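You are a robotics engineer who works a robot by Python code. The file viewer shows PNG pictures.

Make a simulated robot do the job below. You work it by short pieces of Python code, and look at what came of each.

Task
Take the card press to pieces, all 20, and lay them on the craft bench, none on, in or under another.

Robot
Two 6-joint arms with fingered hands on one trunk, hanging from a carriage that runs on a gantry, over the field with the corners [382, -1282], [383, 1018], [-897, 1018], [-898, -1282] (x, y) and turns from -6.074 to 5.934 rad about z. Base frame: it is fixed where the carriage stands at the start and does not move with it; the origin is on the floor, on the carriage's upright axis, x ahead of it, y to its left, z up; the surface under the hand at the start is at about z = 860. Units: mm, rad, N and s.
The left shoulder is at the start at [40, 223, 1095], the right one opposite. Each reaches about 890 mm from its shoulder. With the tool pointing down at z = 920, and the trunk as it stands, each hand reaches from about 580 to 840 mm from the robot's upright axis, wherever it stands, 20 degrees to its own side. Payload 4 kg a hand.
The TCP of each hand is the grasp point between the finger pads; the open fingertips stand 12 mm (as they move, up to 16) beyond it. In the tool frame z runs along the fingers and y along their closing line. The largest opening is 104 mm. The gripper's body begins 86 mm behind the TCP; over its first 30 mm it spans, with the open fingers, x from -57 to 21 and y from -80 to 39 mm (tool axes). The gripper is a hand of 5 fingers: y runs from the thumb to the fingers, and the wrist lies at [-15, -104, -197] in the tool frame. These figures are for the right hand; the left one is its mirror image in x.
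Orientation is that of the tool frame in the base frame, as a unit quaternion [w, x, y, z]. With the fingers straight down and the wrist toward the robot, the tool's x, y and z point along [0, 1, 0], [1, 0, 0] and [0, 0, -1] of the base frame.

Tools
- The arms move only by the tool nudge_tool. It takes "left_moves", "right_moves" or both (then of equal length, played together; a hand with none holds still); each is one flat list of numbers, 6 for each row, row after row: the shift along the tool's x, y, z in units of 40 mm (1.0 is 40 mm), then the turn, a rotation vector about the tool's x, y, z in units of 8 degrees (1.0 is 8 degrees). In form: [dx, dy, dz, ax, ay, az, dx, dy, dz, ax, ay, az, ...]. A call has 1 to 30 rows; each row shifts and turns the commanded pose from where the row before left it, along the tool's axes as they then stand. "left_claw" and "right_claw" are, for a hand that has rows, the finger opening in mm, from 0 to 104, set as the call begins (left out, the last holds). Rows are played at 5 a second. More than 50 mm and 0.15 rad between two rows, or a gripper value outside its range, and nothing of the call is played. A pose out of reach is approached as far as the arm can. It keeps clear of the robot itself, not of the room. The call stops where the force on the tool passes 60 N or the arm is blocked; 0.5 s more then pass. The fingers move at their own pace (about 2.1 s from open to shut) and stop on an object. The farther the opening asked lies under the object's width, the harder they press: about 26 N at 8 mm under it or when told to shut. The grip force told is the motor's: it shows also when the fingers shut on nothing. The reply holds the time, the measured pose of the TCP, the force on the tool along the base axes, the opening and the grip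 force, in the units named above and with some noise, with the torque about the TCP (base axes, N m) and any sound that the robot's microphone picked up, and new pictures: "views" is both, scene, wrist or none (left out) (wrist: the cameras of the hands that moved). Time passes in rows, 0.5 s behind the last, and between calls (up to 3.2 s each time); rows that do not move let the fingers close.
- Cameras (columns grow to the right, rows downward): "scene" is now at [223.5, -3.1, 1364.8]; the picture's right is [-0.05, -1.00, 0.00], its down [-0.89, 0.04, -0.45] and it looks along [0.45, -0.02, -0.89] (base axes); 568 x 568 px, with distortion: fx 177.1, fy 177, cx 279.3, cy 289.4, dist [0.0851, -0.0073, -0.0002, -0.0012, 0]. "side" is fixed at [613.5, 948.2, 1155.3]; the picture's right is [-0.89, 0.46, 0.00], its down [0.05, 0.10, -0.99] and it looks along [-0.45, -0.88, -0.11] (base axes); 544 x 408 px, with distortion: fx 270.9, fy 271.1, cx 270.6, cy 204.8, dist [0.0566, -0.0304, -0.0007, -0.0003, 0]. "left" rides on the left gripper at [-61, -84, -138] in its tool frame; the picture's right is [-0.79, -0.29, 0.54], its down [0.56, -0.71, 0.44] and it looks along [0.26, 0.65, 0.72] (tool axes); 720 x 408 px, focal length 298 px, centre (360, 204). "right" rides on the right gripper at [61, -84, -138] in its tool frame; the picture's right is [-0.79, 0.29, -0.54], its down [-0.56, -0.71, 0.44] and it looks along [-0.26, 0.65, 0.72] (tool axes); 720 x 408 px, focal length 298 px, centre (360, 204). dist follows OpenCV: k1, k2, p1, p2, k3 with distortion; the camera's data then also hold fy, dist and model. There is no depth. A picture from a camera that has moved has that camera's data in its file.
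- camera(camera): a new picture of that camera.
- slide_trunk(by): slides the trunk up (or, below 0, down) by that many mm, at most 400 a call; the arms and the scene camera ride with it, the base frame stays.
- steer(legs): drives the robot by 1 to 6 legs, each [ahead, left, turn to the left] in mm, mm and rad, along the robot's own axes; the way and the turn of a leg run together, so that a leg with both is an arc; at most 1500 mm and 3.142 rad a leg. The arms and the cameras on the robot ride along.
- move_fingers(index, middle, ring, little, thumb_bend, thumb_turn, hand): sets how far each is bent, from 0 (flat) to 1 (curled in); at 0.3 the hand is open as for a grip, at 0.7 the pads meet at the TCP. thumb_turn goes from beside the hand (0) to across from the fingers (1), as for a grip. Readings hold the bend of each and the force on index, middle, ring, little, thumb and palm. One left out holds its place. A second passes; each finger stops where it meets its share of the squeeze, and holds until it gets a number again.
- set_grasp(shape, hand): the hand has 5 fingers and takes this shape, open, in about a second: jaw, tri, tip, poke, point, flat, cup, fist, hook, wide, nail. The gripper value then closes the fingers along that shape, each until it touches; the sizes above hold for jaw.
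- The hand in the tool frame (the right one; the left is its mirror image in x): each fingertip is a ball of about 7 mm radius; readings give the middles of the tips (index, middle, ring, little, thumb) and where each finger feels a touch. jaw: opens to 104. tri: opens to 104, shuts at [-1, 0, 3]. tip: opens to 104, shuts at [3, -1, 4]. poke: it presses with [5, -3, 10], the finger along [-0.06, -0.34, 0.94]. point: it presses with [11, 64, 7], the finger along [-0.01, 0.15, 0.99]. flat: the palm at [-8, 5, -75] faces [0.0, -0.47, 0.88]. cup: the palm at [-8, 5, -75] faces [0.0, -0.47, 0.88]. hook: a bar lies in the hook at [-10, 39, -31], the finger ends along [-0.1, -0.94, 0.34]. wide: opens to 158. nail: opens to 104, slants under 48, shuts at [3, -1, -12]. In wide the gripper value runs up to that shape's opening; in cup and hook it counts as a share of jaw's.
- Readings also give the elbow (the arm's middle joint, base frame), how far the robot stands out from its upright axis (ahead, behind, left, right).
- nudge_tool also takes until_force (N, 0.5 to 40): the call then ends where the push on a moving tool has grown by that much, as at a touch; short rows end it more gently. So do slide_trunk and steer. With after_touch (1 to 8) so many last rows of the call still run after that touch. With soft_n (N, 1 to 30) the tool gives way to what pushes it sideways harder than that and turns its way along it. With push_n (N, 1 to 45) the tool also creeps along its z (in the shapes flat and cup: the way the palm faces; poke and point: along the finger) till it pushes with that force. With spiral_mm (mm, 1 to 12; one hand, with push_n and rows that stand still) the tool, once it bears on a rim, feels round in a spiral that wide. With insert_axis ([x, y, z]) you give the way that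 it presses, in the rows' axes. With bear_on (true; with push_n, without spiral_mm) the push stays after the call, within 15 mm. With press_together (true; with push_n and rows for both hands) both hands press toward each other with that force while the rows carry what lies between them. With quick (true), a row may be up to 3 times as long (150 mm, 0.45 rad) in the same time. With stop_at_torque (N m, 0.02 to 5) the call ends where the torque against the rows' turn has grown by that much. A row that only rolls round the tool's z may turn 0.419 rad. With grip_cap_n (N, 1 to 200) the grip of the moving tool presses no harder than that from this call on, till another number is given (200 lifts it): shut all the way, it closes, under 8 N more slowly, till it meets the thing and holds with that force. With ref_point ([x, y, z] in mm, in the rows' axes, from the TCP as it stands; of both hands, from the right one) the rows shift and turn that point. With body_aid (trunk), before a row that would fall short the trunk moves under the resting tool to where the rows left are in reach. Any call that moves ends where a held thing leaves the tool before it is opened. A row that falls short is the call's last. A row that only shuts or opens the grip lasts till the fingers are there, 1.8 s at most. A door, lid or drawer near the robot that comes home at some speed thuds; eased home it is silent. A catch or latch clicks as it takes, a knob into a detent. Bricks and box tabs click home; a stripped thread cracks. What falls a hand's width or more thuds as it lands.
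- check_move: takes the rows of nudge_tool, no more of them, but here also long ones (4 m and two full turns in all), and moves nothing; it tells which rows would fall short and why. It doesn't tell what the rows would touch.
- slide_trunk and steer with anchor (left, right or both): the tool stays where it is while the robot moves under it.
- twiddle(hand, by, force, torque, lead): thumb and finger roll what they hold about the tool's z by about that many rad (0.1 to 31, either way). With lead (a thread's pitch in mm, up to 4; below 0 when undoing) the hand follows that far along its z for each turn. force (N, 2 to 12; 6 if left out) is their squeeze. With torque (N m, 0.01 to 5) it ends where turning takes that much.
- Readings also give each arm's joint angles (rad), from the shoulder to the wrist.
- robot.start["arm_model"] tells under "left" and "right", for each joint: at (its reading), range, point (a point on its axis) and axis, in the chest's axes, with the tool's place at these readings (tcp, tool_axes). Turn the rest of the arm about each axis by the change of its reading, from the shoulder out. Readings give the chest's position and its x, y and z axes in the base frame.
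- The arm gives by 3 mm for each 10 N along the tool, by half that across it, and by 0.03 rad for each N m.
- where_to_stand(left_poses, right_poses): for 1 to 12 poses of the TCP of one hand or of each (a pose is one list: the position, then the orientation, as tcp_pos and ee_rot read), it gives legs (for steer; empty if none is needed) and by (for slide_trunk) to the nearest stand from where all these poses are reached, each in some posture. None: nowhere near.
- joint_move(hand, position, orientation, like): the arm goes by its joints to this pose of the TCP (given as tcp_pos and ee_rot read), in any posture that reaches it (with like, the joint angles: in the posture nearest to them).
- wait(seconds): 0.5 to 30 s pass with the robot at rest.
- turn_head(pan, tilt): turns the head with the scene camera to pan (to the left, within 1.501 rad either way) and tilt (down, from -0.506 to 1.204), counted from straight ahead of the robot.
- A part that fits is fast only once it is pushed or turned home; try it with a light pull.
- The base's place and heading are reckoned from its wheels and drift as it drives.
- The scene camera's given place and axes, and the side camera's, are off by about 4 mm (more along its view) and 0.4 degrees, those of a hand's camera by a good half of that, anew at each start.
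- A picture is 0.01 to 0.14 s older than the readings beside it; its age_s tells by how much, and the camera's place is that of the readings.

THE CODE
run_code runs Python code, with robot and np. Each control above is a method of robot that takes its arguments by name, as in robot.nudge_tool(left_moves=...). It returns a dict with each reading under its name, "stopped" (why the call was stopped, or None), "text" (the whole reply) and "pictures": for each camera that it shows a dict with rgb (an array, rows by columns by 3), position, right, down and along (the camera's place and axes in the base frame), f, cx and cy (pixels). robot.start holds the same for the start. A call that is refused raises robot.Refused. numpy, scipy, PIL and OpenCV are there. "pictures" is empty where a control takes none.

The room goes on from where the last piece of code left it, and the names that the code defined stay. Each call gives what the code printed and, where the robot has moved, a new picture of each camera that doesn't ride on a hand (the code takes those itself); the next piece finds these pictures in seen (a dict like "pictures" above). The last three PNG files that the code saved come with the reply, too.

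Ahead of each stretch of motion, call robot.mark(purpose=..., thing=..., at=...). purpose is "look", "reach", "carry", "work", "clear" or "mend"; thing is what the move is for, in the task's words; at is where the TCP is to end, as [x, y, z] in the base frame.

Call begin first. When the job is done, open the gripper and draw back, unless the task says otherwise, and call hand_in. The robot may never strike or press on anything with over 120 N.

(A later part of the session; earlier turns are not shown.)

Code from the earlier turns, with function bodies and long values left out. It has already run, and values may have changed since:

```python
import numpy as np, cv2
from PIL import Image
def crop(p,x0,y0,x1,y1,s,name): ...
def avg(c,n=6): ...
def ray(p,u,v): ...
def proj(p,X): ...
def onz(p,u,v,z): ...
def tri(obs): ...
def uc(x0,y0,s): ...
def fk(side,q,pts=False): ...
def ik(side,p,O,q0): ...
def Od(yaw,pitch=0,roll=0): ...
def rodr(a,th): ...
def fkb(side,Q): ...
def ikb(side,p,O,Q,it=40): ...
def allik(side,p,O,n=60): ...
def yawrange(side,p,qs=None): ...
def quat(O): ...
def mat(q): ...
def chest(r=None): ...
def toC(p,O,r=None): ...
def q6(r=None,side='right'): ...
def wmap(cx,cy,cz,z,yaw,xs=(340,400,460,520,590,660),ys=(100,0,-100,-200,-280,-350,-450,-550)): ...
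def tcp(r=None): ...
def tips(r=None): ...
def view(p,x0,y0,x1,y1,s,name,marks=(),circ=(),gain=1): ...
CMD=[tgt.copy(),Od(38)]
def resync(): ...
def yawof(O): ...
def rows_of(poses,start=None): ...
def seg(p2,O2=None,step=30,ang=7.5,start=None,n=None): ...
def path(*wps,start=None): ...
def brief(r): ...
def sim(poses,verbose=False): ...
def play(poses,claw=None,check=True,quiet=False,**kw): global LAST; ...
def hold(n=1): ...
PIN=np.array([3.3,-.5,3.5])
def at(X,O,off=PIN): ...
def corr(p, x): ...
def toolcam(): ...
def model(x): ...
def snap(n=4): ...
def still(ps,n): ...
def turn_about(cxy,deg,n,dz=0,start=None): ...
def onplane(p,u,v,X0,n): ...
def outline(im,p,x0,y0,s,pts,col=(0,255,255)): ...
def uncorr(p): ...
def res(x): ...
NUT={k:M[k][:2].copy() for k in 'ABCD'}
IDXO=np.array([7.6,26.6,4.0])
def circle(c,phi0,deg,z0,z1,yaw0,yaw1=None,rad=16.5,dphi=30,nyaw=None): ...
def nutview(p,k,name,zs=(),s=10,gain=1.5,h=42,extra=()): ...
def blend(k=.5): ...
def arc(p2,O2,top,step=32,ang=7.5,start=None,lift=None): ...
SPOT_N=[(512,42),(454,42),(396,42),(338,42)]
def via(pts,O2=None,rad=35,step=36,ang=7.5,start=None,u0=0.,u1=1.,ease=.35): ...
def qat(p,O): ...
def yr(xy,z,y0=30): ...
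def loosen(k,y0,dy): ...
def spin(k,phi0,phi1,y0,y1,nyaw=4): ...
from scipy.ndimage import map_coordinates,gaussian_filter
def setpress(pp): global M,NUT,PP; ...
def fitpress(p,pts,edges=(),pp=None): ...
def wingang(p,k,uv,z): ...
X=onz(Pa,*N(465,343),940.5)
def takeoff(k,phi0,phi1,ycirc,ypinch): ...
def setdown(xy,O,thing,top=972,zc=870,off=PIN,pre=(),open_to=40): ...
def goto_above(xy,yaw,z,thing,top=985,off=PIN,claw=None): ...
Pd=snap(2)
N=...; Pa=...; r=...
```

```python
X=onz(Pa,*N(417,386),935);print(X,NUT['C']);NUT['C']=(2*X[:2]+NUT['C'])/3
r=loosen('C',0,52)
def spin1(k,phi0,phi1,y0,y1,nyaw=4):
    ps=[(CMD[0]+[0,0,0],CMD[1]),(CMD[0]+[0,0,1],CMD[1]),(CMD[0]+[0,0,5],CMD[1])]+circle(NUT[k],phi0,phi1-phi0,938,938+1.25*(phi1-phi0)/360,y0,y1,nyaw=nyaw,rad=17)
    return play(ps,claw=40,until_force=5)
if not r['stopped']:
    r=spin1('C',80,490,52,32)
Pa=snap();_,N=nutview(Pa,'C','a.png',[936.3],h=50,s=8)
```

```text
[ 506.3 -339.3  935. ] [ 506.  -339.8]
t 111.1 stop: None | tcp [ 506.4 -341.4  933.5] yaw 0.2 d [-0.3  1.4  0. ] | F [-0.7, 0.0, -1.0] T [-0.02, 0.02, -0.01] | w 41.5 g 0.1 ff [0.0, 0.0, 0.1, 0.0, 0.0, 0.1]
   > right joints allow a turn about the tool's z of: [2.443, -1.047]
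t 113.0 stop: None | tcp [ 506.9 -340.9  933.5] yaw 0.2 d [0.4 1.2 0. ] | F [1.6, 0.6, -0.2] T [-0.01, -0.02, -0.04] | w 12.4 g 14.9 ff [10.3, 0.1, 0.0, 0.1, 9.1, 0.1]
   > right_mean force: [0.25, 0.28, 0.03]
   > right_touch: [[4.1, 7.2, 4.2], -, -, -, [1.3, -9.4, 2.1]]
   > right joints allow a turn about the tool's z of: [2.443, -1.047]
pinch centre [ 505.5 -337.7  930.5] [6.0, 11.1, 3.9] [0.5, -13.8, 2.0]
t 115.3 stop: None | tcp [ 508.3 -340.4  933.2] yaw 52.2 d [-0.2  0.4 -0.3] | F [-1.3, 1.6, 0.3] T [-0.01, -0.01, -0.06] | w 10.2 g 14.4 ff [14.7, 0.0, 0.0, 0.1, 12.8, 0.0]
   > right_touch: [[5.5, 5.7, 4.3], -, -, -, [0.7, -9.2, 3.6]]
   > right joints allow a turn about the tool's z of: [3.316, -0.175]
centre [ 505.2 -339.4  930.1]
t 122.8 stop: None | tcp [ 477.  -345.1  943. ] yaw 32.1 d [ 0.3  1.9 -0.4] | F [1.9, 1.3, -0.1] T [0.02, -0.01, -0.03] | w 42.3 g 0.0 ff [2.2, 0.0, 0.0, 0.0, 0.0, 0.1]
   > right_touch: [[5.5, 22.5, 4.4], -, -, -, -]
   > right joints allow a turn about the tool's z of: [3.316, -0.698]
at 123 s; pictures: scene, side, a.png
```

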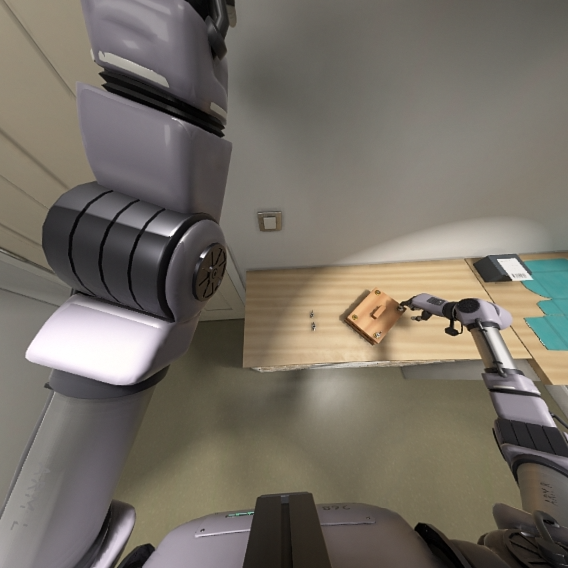

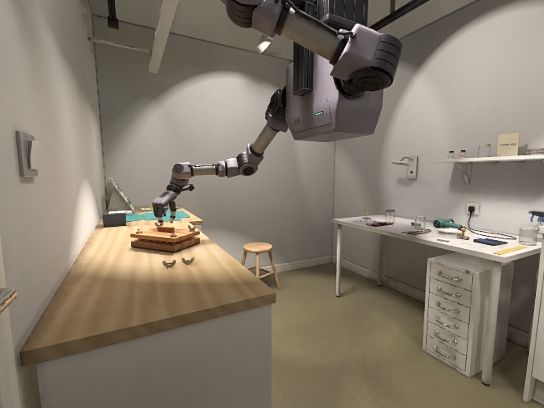

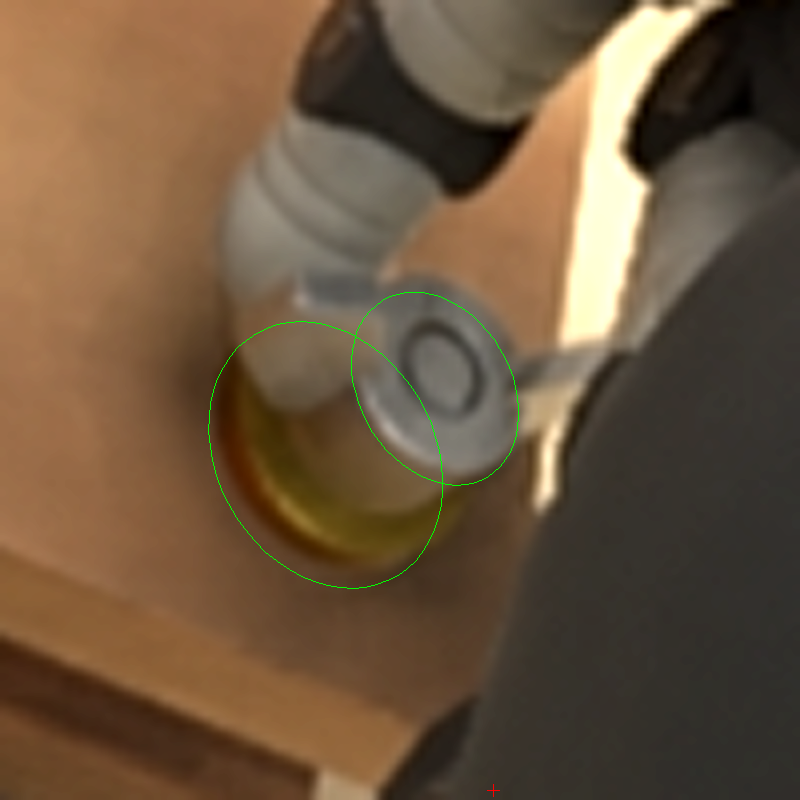

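```python
X=onz(Pa,*N(443,369),936.1);print(X,NUT['C']);NUT['C']=(X[:2]+NUT['C'])/2
blend(.4)
r=play(circle(NUT['C'],130,720,939.4,942,32,rad=17)[1:],until_force=5)
Pa=snap()
if not r['stopped'] and r['right_finger forces'][0]<4:
    r=play(circle(NUT['C'],130,705,942,944.5,32,rad=17)[1:],until_force=5)
Pb=snap()
i1,_=nutview(Pa,'C',None,[938.7],h=50,s=8);i2,N=nutview(Pb,'C',None,[940.5],h=50,s=8)
Image.fromarray(np.hstack([i1,i2])).save('a.png')
```

```text
[ 508.  -338.5  936.1] [ 506.2 -339.5]
t 132.0 stop: None | tcp [ 478.3 -345.   944.9] yaw 32.1 d [ 0.7  1.5 -1.1] | F [2.7, 0.7, -0.1] T [0.0, -0.05, -0.05] | w 43.8 g 0.0 ff [2.1, 0.2, 0.0, 0.0, 0.0, 0.0]
   > right_touch: [[5.6, 23.2, 4.4], -, -, -, -]
   > right joints allow a turn about the tool's z of: [3.316, -0.698]
t 141.4 stop: None | tcp [ 481.4 -346.6  949. ] yaw 32.3 d [ 0.  -2.5  0.5] | F [-0.7, 0.1, 0.2] T [0.01, -0.04, -0.01] | w 41.4 g 0.1 ff [0.1, 0.1, 0.1, 0.0, 0.1, 0.0]
   > right joints allow a turn about the tool's z of: [3.316, -0.698]
at 142 s; pictures: scene, side, a.png
```

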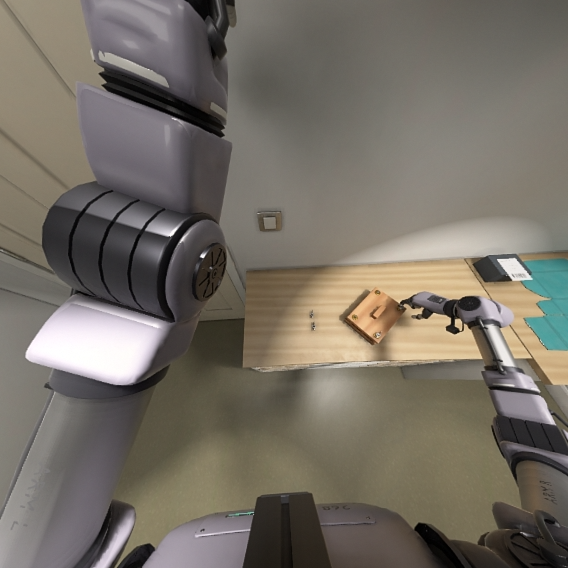

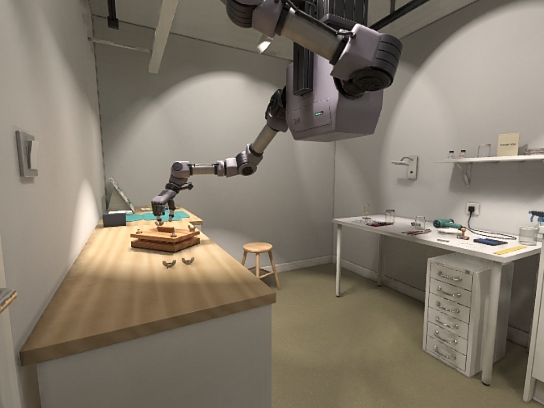

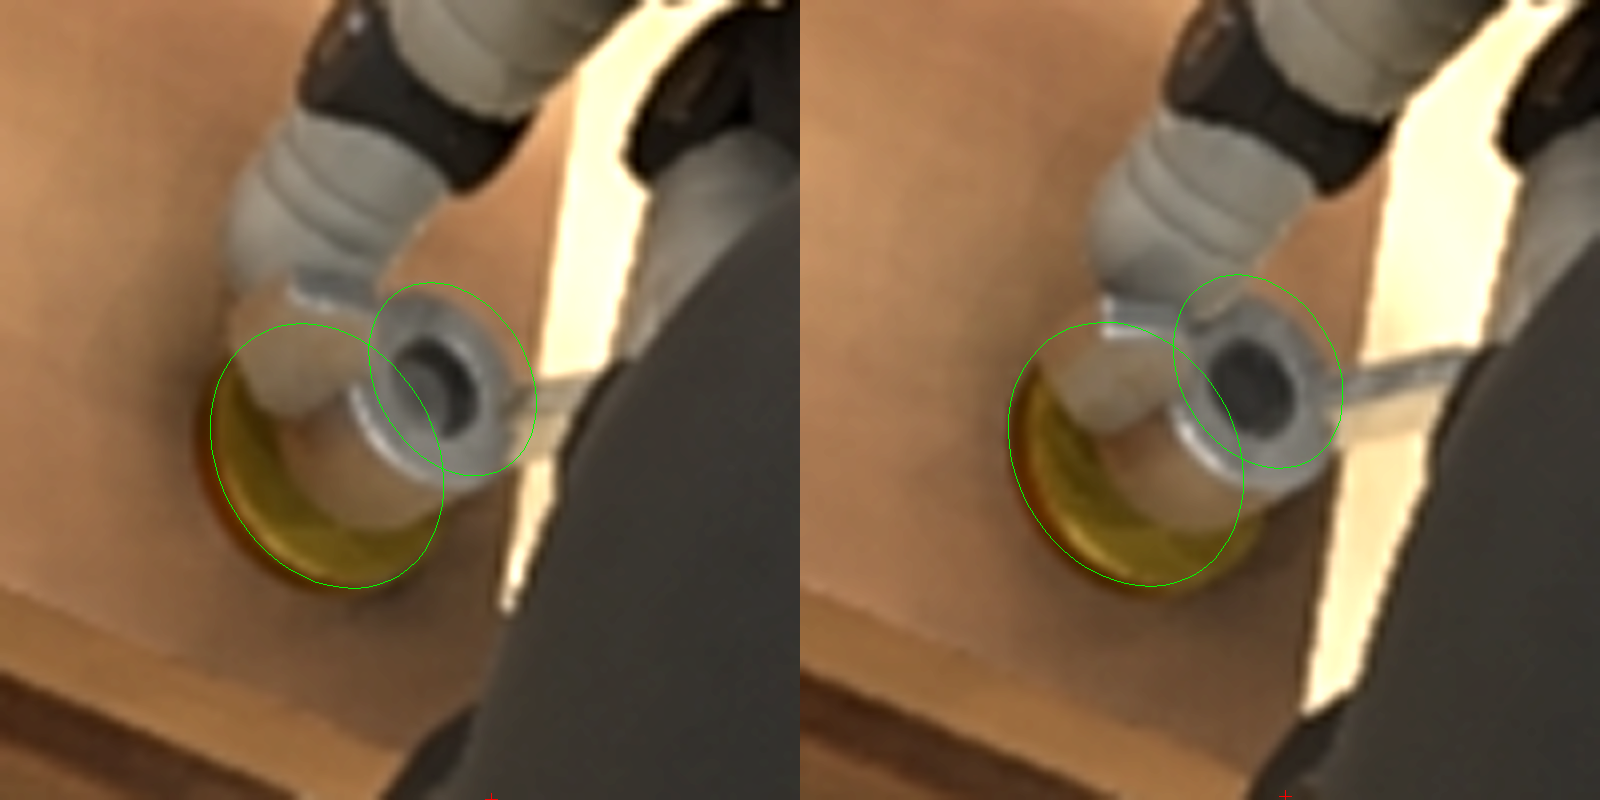

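```python
NUT['C']=np.array([506.1,-339.5])
robot.mark(purpose='reach',thing='wing nut',at=[*NUT['C'],939])
r=takeoff('C',115,115,32,45)
Pc=snap(2);nutview(Pc,'C','b.png',h=60,s=6)
if not r['stopped'] and 8<r['right_width']<18:
    r=setdown(SPOT_N[2],Od(50),'wing nut',top=980,pre=[[470,-200,982]])
    if r['right_width']>30:
        r=goto_above(NUT['D'],30,962,'near wing nut',top=975)
        Pa=snap();_,N=nutview(Pa,'D','a.png',[935],h=50,s=8)
```

```text
t 143.5 stop: None | tcp [ 508.9 -343.7  939.2] yaw 45.2 d [ 0.1 -2.2  0.2] | F [0.1, -0.4, 0.3] T [0.02, 0.04, -0.03] | w 41.4 g 0.1 ff [0.0, 0.1, 0.1, 0.0, 0.0, 0.0]
   > right joints allow a turn about the tool's z of: [3.316, -0.175]
t 145.8 stop: None | tcp [ 509.3 -343.4  939.2] yaw 45.2 d [ 0.5 -0.8  0.1] | F [0.6, 0.1, -0.6] T [0.02, -0.01, -0.02] | w 16.0 g 4.7 ff [3.2, 0.0, 0.0, 0.1, 2.8, 0.1]
   > right_mean force: [0.39, 0.03, 0.09]
   > right_touch: [[7.4, 7.7, 4.0], -, -, -, [3.8, -7.8, 2.1]]
   > right joints allow a turn about the tool's z of: [3.316, -0.175]
pinch [ 507.2 -340.6  936.3]
t 147.5 stop: None | tcp [ 508.9 -342.5  957.9] yaw 45.2 d [0.1 0.1 0.8] | F [-0.4, -0.6, -1.5] T [-0.01, 0.01, 0.01] | w 13.0 g 8.9 ff [6.8, 0.1, 0.0, 0.1, 6.1, 0.0]
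   > right_touch: [[5.8, 6.9, 4.1], -, -, -, [2.7, -7.6, 1.2]]
   > right joints allow a turn about the tool's z of: [3.316, -0.349]
t 151.0 stop: None | tcp [399.   38.3 881.6] yaw 50.0 d [ 0.2 -2.  -1.9] | F [0.4, -0.4, -0.8] T [-0.01, 0.0, -0.01] | w 12.7 g 10.0 ff [7.8, 0.1, 0.0, 0.1, 7.4, 0.1]
   > right_touch: [[7.1, 7.6, 2.3], -, -, -, [3.1, -6.9, 3.0]]
   > right joints allow a turn about the tool's z of: [0.349, -1.047]
t 153.1 stop: stopped in row 8 (right hand): the force on the tool changed by as much as was asked; the commanded pose now lies on the row's line, as far along as the tool got | tcp [399.3  40.1 872.6] yaw 50.0 d [ 0.5 -0.2  7.1] | F [0.1, -0.3, 0.7] T [0.03, 0.02, 0.0] | w 12.7 g 10.2 ff [7.8, 0.0, 0.0, 0.0, 7.8, 0.0]
   > right_touch: [[7.6, 6.9, 3.2], -, -, -, [2.6, -7.1, 3.0]]
   > right joints allow a turn about the tool's z of: [0.349, -1.222]
   > stopped in row 8 (right hand): the force on the tool changed by as much as was asked; the commanded pose now lies on the row's line, as far along as the tool got
down at [397.3  42.5 870.4]
(np.float64(0.3116277166069782), np.float64(55.45339372984376), np.float64(1.734633131478461e-12)) 10
t 157.3 stop: None | tcp [ 394.4 -204.2  965. ] yaw 30.0 d [ 0.6  4.2 -0.5] | F [-0.5, 0.5, 0.7] T [-0.01, 0.02, 0.02] | w 40.2 g 0.2 ff [0.0, 0.1, 0.0, 0.1, 0.0, 0.0]
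   > right joints allow a turn about the tool's z of: [2.443, -1.396]
at 157 s; pictures: scene, side, b.png, a.png
```

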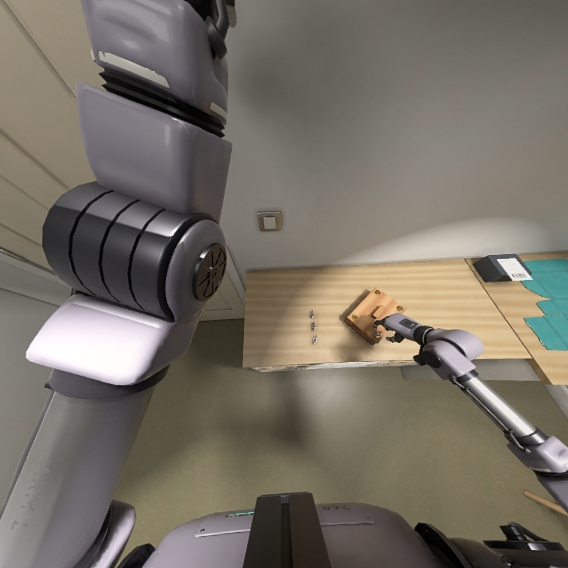

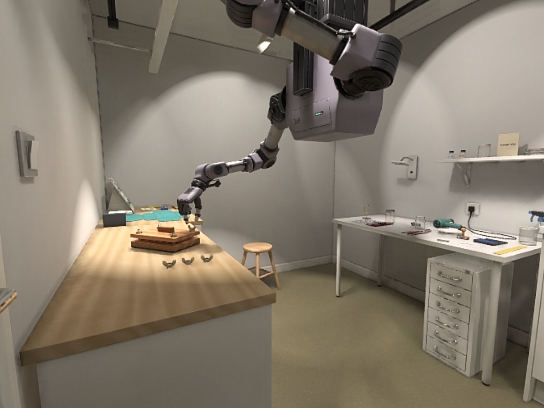

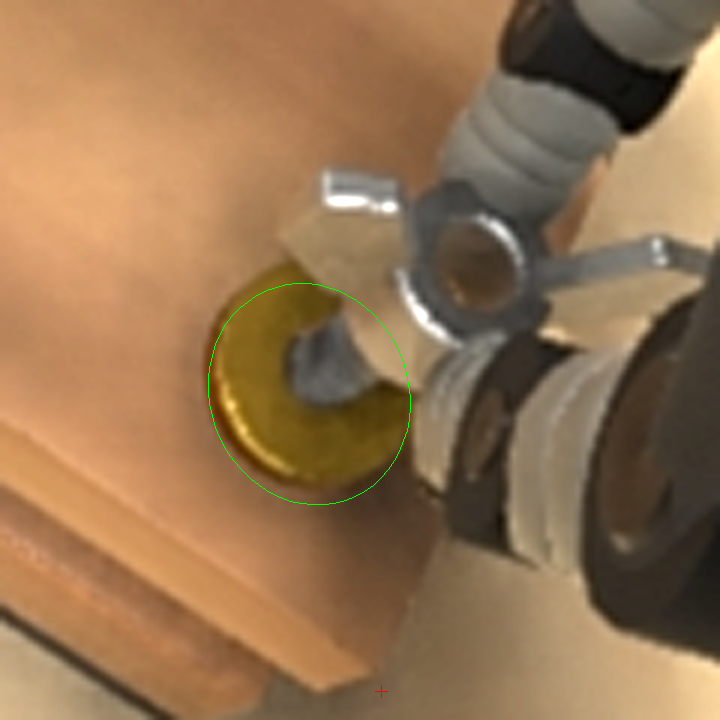

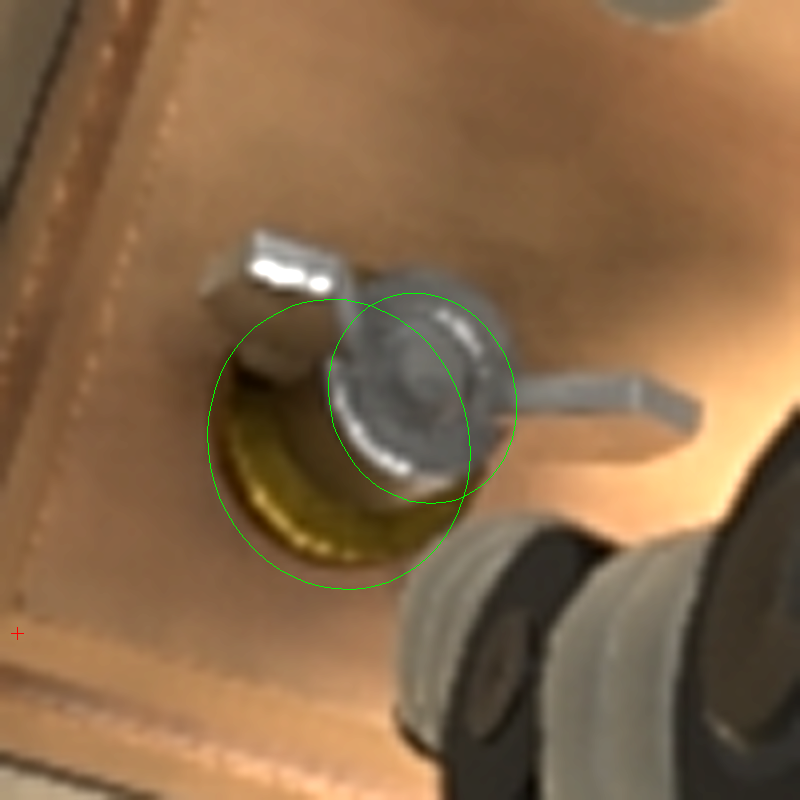

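```python
CMD[0]=tcp()[0]
X=onz(Pa,*N(422,374),935.2);print(X,NUT['D']);NUT['D']=X[:2]
_bl=blend
blend=lambda k=.25:_bl(k)
r=loosen('D',30,60)
if not r['stopped']:
    r=spin1('D',108,500,90,45,nyaw=7)
Pa=snap();_,N=nutview(Pa,'D','a.png',[936.3],h=50,s=8)
```

```text
[ 392.5 -204.3  935.2] [ 391.7 -205.8]
t 158.6 stop: None | tcp [ 394.4 -209.2  933.9] yaw 30.0 d [-0.1 -2.3  0.4] | F [-0.4, -0.4, 0.2] T [0.0, -0.02, 0.01] | w 40.2 g 0.1 ff [0.0, 0.0, 0.0, 0.0, 0.1, 0.0]
   > right joints allow a turn about the tool's z of: [2.618, -1.571]
t 160.9 stop: None | tcp [ 394.6 -209.3  933.8] yaw 30.0 d [ 0.1 -1.9  0.2] | F [1.2, -0.7, 0.5] T [0.02, -0.02, -0.02] | w 14.4 g 7.2 ff [5.6, 0.1, 0.0, 0.0, 4.4, 0.0]
   > right_mean force: [0.62, 0.18, -0.08]
   > right_touch: [[7.7, 9.0, 4.3], -, -, -, [2.9, -6.9, 1.7]]
   > right joints allow a turn about the tool's z of: [2.618, -1.571]
pinch centre [ 394.3 -205.7  931. ] [7.1, 13.8, 4.1] [-0.5, -10.7, 1.4]
t 163.4 stop: None | tcp [ 395.8 -205.9  934.7] yaw 90.1 d [-0.4 -1.8  1.1] | F [1.0, 2.7, 0.6] T [0.01, -0.01, -0.05] | w 13.3 g 12.9 ff [10.2, 0.0, 0.1, 0.1, 8.1, 0.1]
   > right_touch: [[6.0, 10.5, 4.0], -, -, -, [1.2, -4.9, 2.4]]
   > right joints allow a turn about the tool's z of: [3.665, -0.524]
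centre [ 392.3 -204.6  931.6]
t 170.4 stop: None | tcp [ 366.2 -218.1  943.8] yaw 44.8 d [ 0.2 -0.6  0.4] | F [2.6, 2.5, 0.0] T [0.0, -0.03, -0.02] | w 40.8 g 0.1 ff [2.5, 0.1, 0.0, 0.0, 0.0, 0.0]
   > right_touch: [[5.0, 23.6, 4.5], -, -, -, -]
   > right joints allow a turn about the tool's z of: [2.793, -1.222]
at 171 s; pictures: scene, side, a.png
```

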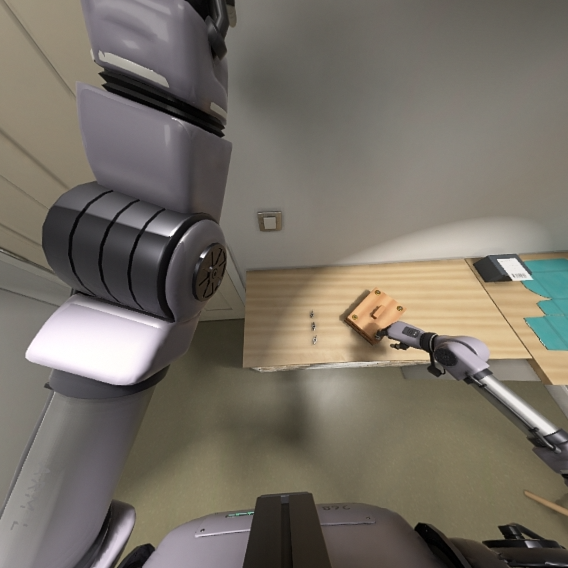

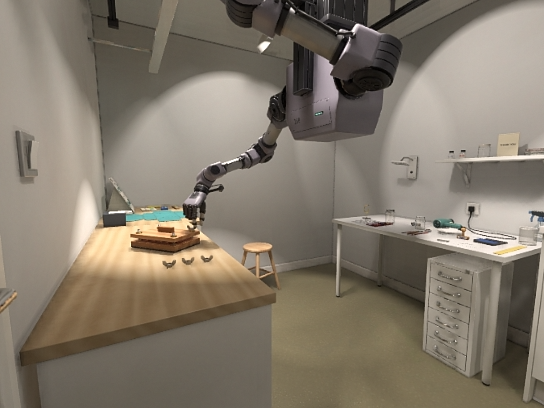

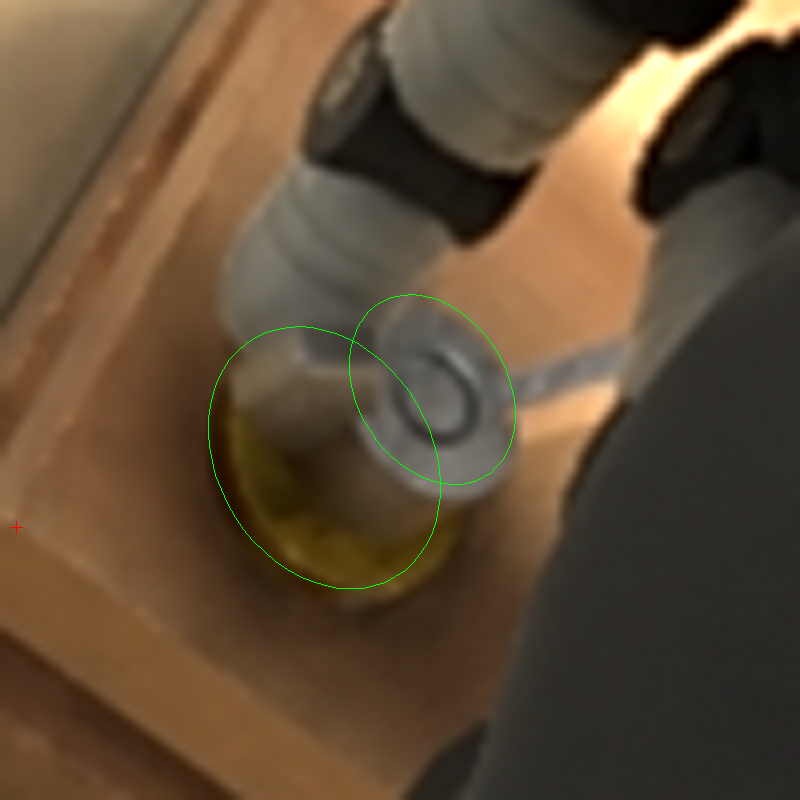

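```python
NUT['D']=np.array([392.3,-204.9])
r=play(circle(NUT['D'],140,720,939.4,942,45,rad=17)[1:],until_force=5)
Pa=snap()
if not r['stopped'] and r['right_finger forces'][0]<4:
    r=play(circle(NUT['D'],140,700,942,944.5,45,rad=17)[1:],until_force=5)
Pb=snap()
i1,_=nutview(Pa,'D',None,[938.7],h=50,s=8);i2,N=nutview(Pb,'D',None,[940.5],h=50,s=8)
Image.fromarray(np.hstack([i1,i2])).save('a.png')
```

```text
t 179.6 stop: None | tcp [ 366.3 -220.2  944.8] yaw 45.0 d [ 0.5 -2.  -1.2] | F [2.4, 1.8, 0.0] T [0.07, 0.01, 0.0] | w 40.0 g 0.2 ff [2.5, 0.1, 0.0, 0.1, 0.1, 0.0]
   > right_touch: [[4.5, 23.3, 3.5], -, -, -, -]
   > right joints allow a turn about the tool's z of: [2.793, -1.222]
t 188.6 stop: None | tcp [ 369.5 -217.6  947.8] yaw 44.8 d [-0.9 -3.2 -0.7] | F [0.7, -0.2, 0.1] T [0.0, -0.02, 0.03] | w 40.2 g 0.1 ff [0.0, 0.1, 0.0, 0.1, 0.0, 0.0]
   > right joints allow a turn about the tool's z of: [2.793, -1.222]
at 189 s; pictures: scene, side, a.png
```

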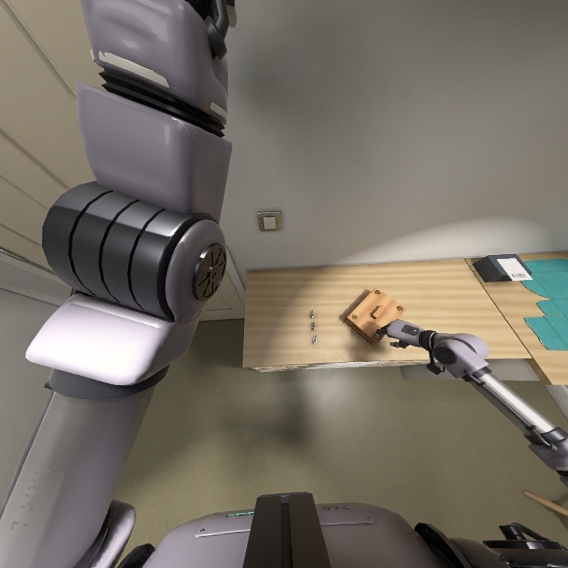

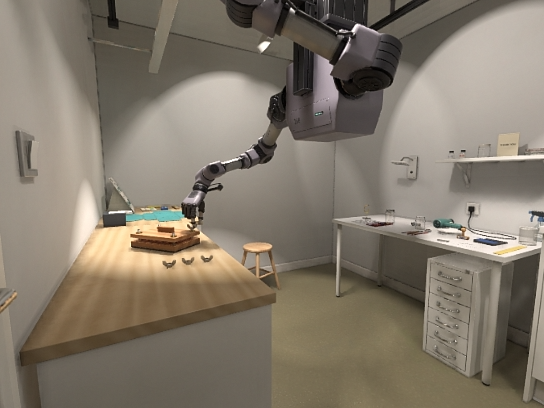

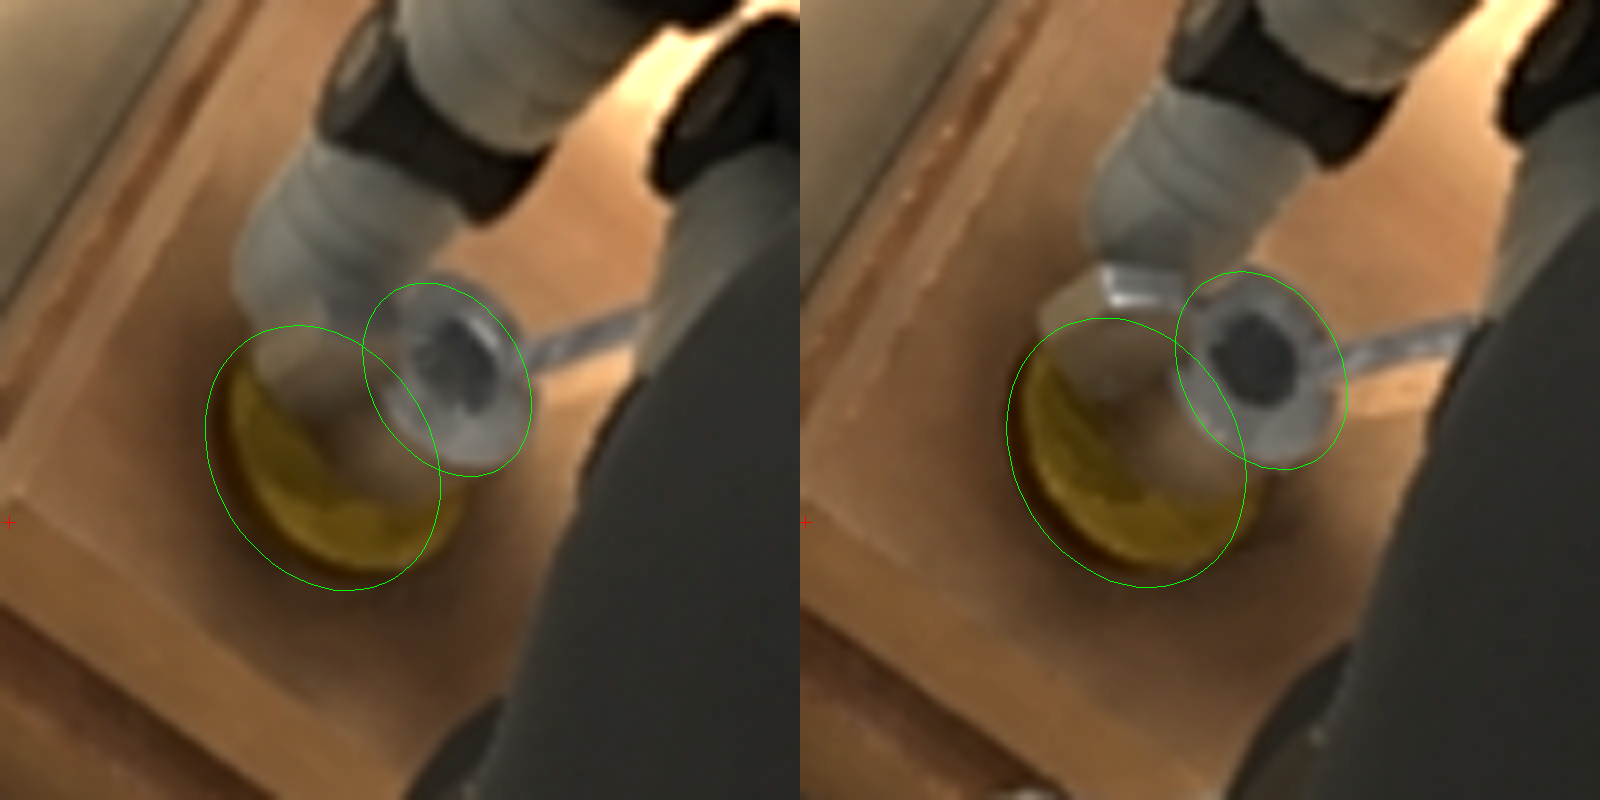

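```python
_bl(.6);NUT['D']=np.array([392.5,-204.4])
for y in (30,40,50,60): print(y,[(o[0].round(2),round(o[1],2)) for o in qat(at([340,40,870],Od(y)),Od(y))],[(round(o[1],2)) for o in qat(at([340,40,955],Od(y)),Od(y))])
robot.mark(purpose='reach',thing='wing nut',at=[*NUT['D'],939])
r=takeoff('D',120,120,45,52)
Pc=snap(2);nutview(Pc,'D','b.png',h=60,s=6);
```

```text
30 [(array([-0.4, -0.2,  2. ,  0.2, -1.1, -0.7]), np.float64(0.2))] [np.float64(0.12)]
40 [(array([-0.4, -0.1,  2. ,  0.3, -1.2, -0.8]), np.float64(0.27))] [np.float64(0.21)]
50 [(array([-0.3, -0.1,  2. ,  0.4, -1.3, -0.9]), np.float64(0.32))] [np.float64(0.24)]
60 [(array([-0.3, -0. ,  2. ,  0.5, -1.4, -1.1]), np.float64(0.36))] [np.float64(0.26)]
t 190.5 stop: None | tcp [ 396.2 -207.2  939.4] yaw 51.8 d [ 0.8 -1.2  0.4] | F [0.2, 0.2, -0.1] T [0.0, 0.0, 0.03] | w 39.9 g 0.0 ff [0.0, 0.1, 0.0, 0.1, 0.0, 0.1]
   > right joints allow a turn about the tool's z of: [2.967, -1.047]
t 192.6 stop: None | tcp [ 396.  -207.2  939.4] yaw 51.8 d [ 0.4 -0.9  0.3] | F [0.1, -0.1, 0.5] T [0.01, 0.01, -0.02] | w 14.0 g 9.8 ff [8.6, 0.0, 0.0, 0.1, 8.7, 0.1]
   > right_mean force: [-0.07, 0.0, 0.14]
   > right_touch: [[5.6, 6.7, 4.0], -, -, -, [0.2, -8.5, 2.0]]
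   > right joints allow a turn about the tool's z of: [2.967, -1.047]
pinch [ 393.7 -206.6  936.1]
t 194.2 stop: None | tcp [ 395.2 -206.6  957.1] yaw 51.8 d [-0.4 -0.3  0. ] | F [0.1, 0.2, -0.7] T [-0.03, 0.0, 0.0] | w 13.4 g 9.9 ff [8.6, 0.0, 0.0, 0.1, 8.6, 0.0]
   > right_touch: [[6.2, 6.8, 3.6], -, -, -, [0.9, -7.6, 2.8]]
   > right joints allow a turn about the tool's z of: [2.967, -1.047]
at 194 s; pictures: scene, side, b.png
```

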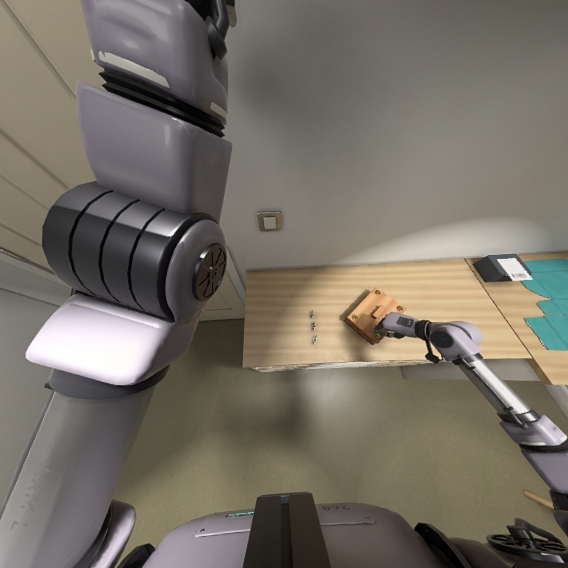

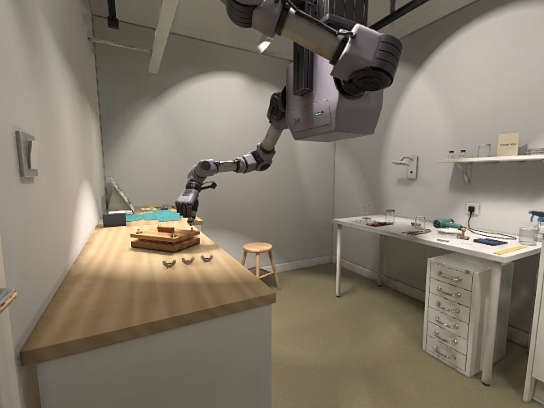

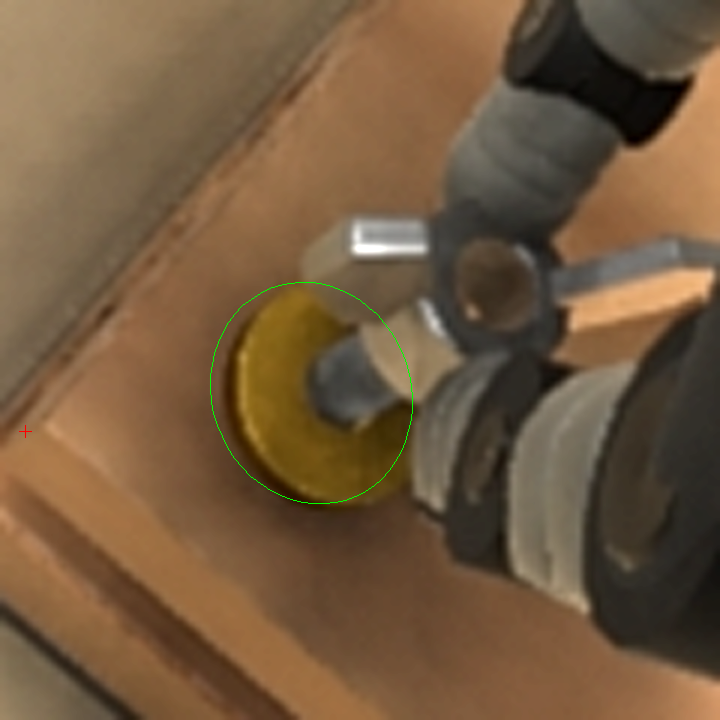

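```python
r=setdown((340,42),Od(52),'wing nut',top=965)
if r['right_width']>30:
    r=goto_above(NUT['A'],68,958,'washer',top=968)
    r=robot.set_grasp(shape='nail',hand='right');LAST=r;brief(r);print(r['right_fingertips'],r['right_bend'])
    Pa=snap();_,N=nutview(Pa,'A','a.png',[],h=60,s=7)
    view(Pa,200,100,520,408,3,'b.png',marks=tips()[[0,4]],gain=1.3)
```

```text
t 196.6 stop: None | tcp [340.7  37.4 880.8] yaw 51.8 d [-2.2 -3.  -2.7] | F [0.8, 0.1, 0.3] T [0.01, -0.03, 0.0] | w 11.9 g 4.4 ff [3.9, 0.0, 0.1, 0.0, 3.9, 0.0]
   > right_touch: [[6.5, 5.5, 3.9], -, -, -, [3.7, -7.7, 3.1]]
   > right joints allow a turn about the tool's z of: [0.175, -1.047]
t 198.6 stop: stopped in row 8 (right hand): the force on the tool changed by as much as was asked; the commanded pose now lies on the row's line, as far along as the tool got | tcp [342.2  40.3 872.7] yaw 51.8 d [-0.7 -0.1  7.2] | F [-0.7, -0.6, 0.4] T [-0.04, -0.02, 0.02] | w 10.8 g 6.3 ff [4.4, 0.0, 0.0, 0.0, 4.2, 0.0]
   > right_touch: [[7.2, 5.8, 4.0], -, -, -, [1.9, -8.6, 2.9]]
   > right joints allow a turn about the tool's z of: [0.175, -1.047]
   > stopped in row 8 (right hand): the force on the tool changed by as much as was asked; the commanded pose now lies on the row's line, as far along as the tool got
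down at [339.4  41.4 869. ]
(np.float64(0.2764959517375005), np.float64(65.56574728545843), np.float64(3.950443700826188e-13)) 9
t 202.8 stop: None | tcp [ 478.6 -135.1  961.6] yaw 68.4 d [1.7 1.5 0.1] | F [0.4, -0.5, 1.0] T [0.01, -0.02, 0.02] | w 39.6 g 0.0 ff [0.0, 0.1, 0.0, 0.0, 0.0, 0.0]
   > right joints allow a turn about the tool's z of: [3.316, -0.698]
t 203.7 stop: None | tcp [ 478.4 -134.8  961.5] yaw 68.4 d [ 1.   1.5 -0. ] | F [0.3, -0.2, 0.3] T [0.02, -0.03, 0.02] | w 92.0 g 0.1 ff [0.0, 0.1, 0.1, 0.0, 0.0, 0.0]
[[11.0, 55.8, 2.8], [-9.7, -3.8, -47.6], [-26.6, -7.4, -55.6], [-41.8, -10.2, -61.8], [-0.4, -58.5, 1.0]] [0.33, 0.93, 0.95, 0.96, 0.35, 0.98]
at 204 s; pictures: scene, side, a.png, b.png
```

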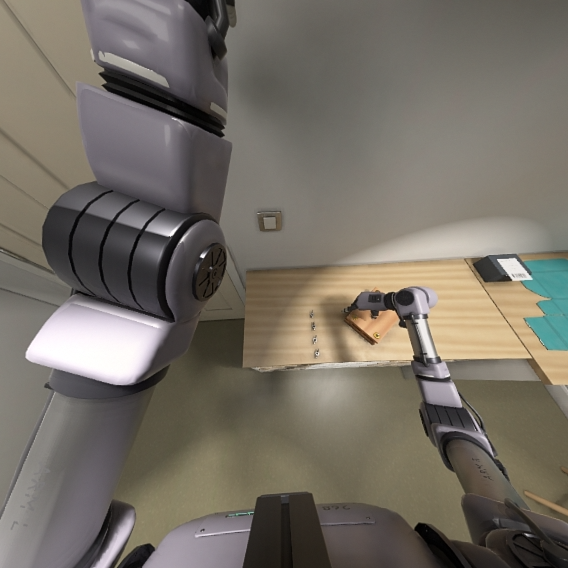

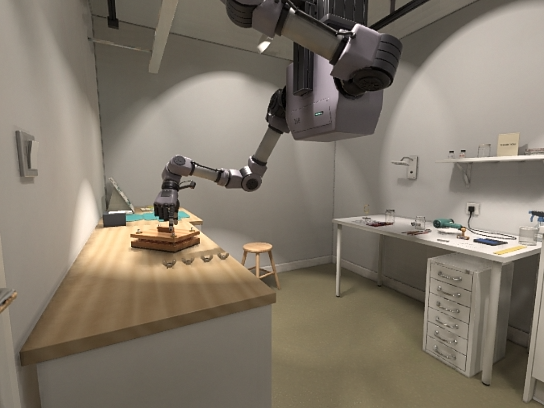

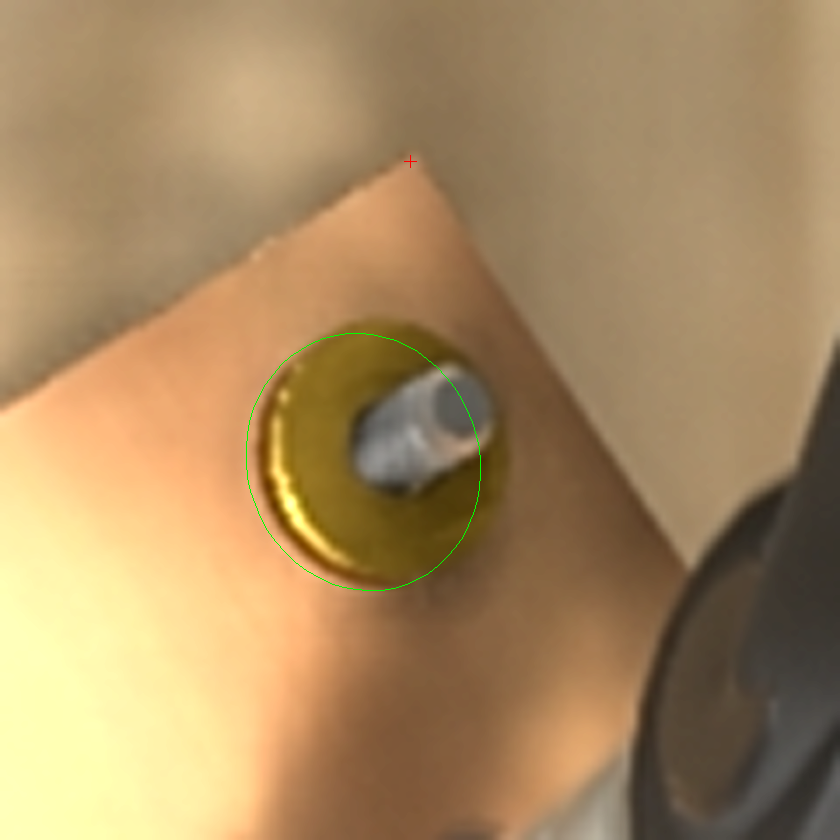

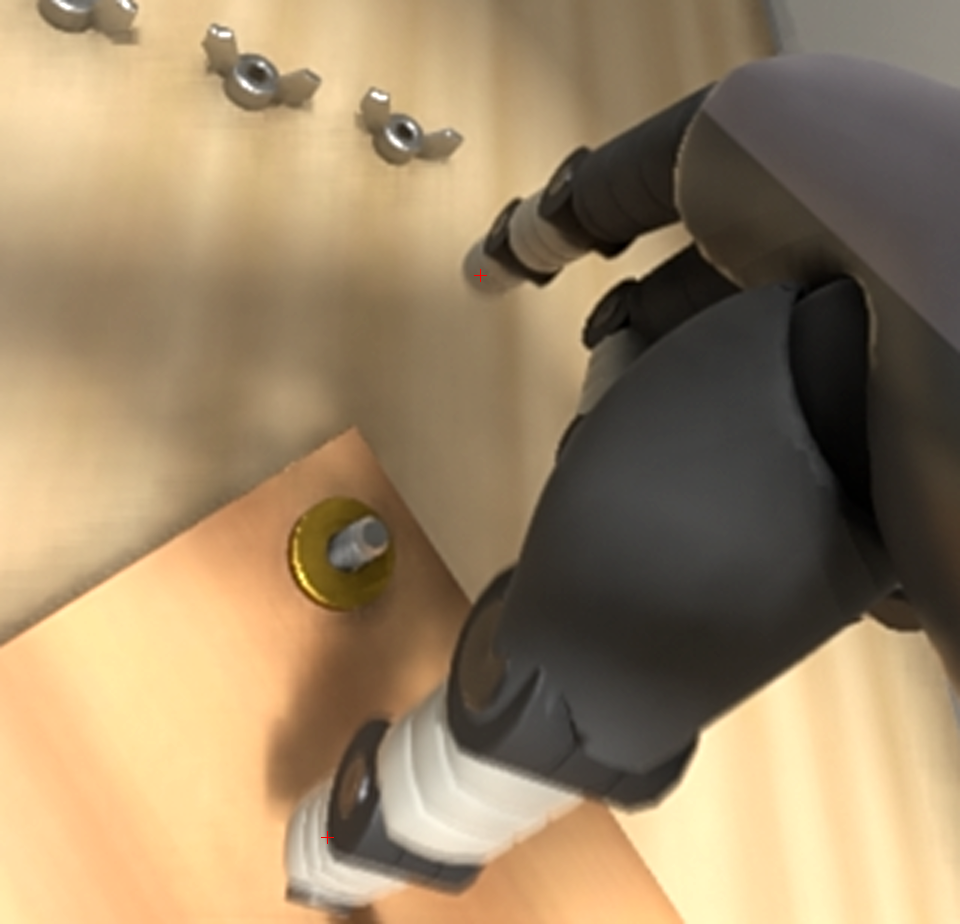

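```python
def findwasher(p,xy,z,dbg=None):
    # fit a circle of r=12 on plane z to the outline of the brass colour
    g=np.arange(-20,20.01,.25);Xg,Yg=np.meshgrid(g+xy[0],g+xy[1])
    uv=proj(p,np.c_[Xg.ravel(),Yg.ravel(),np.full(Xg.size,z)])
    im=np.stack([map_coordinates(p['rgb'][...,i].astype(float),[uv[:,1],uv[:,0]],order=1).reshape(Xg.shape) for i in range(3)],-1)
    f=(im[...,1]-im[...,2])/(im[...,1]+im[...,2]+8)
    f=gaussian_filter(f,1.5)
    best=None;a=np.linspace(0,2*np.pi,72,endpoint=False)
    def val(c,rad): return map_coordinates(f,[(c[1]+rad*np.sin(a)+20)/.25,(c[0]+rad*np.cos(a)+20)/.25],order=1)
    for dx in np.arange(-6,6.01,.2):
        for dy in np.arange(-6,6.01,.2):
            sc=np.clip(val((dx,dy),11.2)-val((dx,dy),13.2),-.1,.3).mean()
            if best is None or sc>best[0]: best=(sc,dx,dy)
    if dbg:
        o=cv2.resize(np.clip(im*1.4,0,255).astype(np.uint8),None,fx=3,fy=3)
        cv2.circle(o,(int((best[1]+20)*12),int((best[2]+20)*12)),144,(0,255,0),1);Image.fromarray(o).save(dbg)
    return np.array([xy[0]+best[1],xy[1]+best[2]]),best[0]
CMD[0]=tcp()[0]
w,sc=findwasher(Pa,NUT['A'],921.5,'b.png');print(w,sc,NUT['A'])
O=Od(68)
r=play(still(path((at([*w,938],O),O,4)),1),claw=35)
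print(r['right_fingertips'],tips()[[0,4]],tips()[[0,4]].mean(0))
Pa=snap();nutview(Pa,'A','a.png',[],h=60,s=7,extra=tips()[[0,4]]);print(findwasher(Pa,w,921.5))
```

```text
[ 474.5 -135.7] 0.19981600488347373 [ 473.7 -135.9]
t 207.9 stop: None | tcp [ 478.5 -137.9  941.3] yaw 68.3 d [ 0.8 -1.5 -0.2] | F [0.8, -0.4, -0.3] T [0.03, 0.0, -0.03] | w 34.6 g 0.1 ff [0.0, 0.0, 0.0, 0.0, 0.0, 0.0]
   > right joints allow a turn about the tool's z of: [3.316, -0.698]
[[8.1, 23.1, -12.5], [-10.4, -4.1, -47.9], [-25.6, -6.7, -56.4], [-42.3, -9.0, -61.4], [-0.4, -24.6, -13.3]] [[ 479.6 -113.4  953.8]
 [ 469.8 -160.9  954.7]] [ 474.7 -137.2  954.2]
(array([ 474.1, -134.7]), np.float64(0.22310118657018474))
at 208 s; pictures: scene, side, b.png, a.png
```

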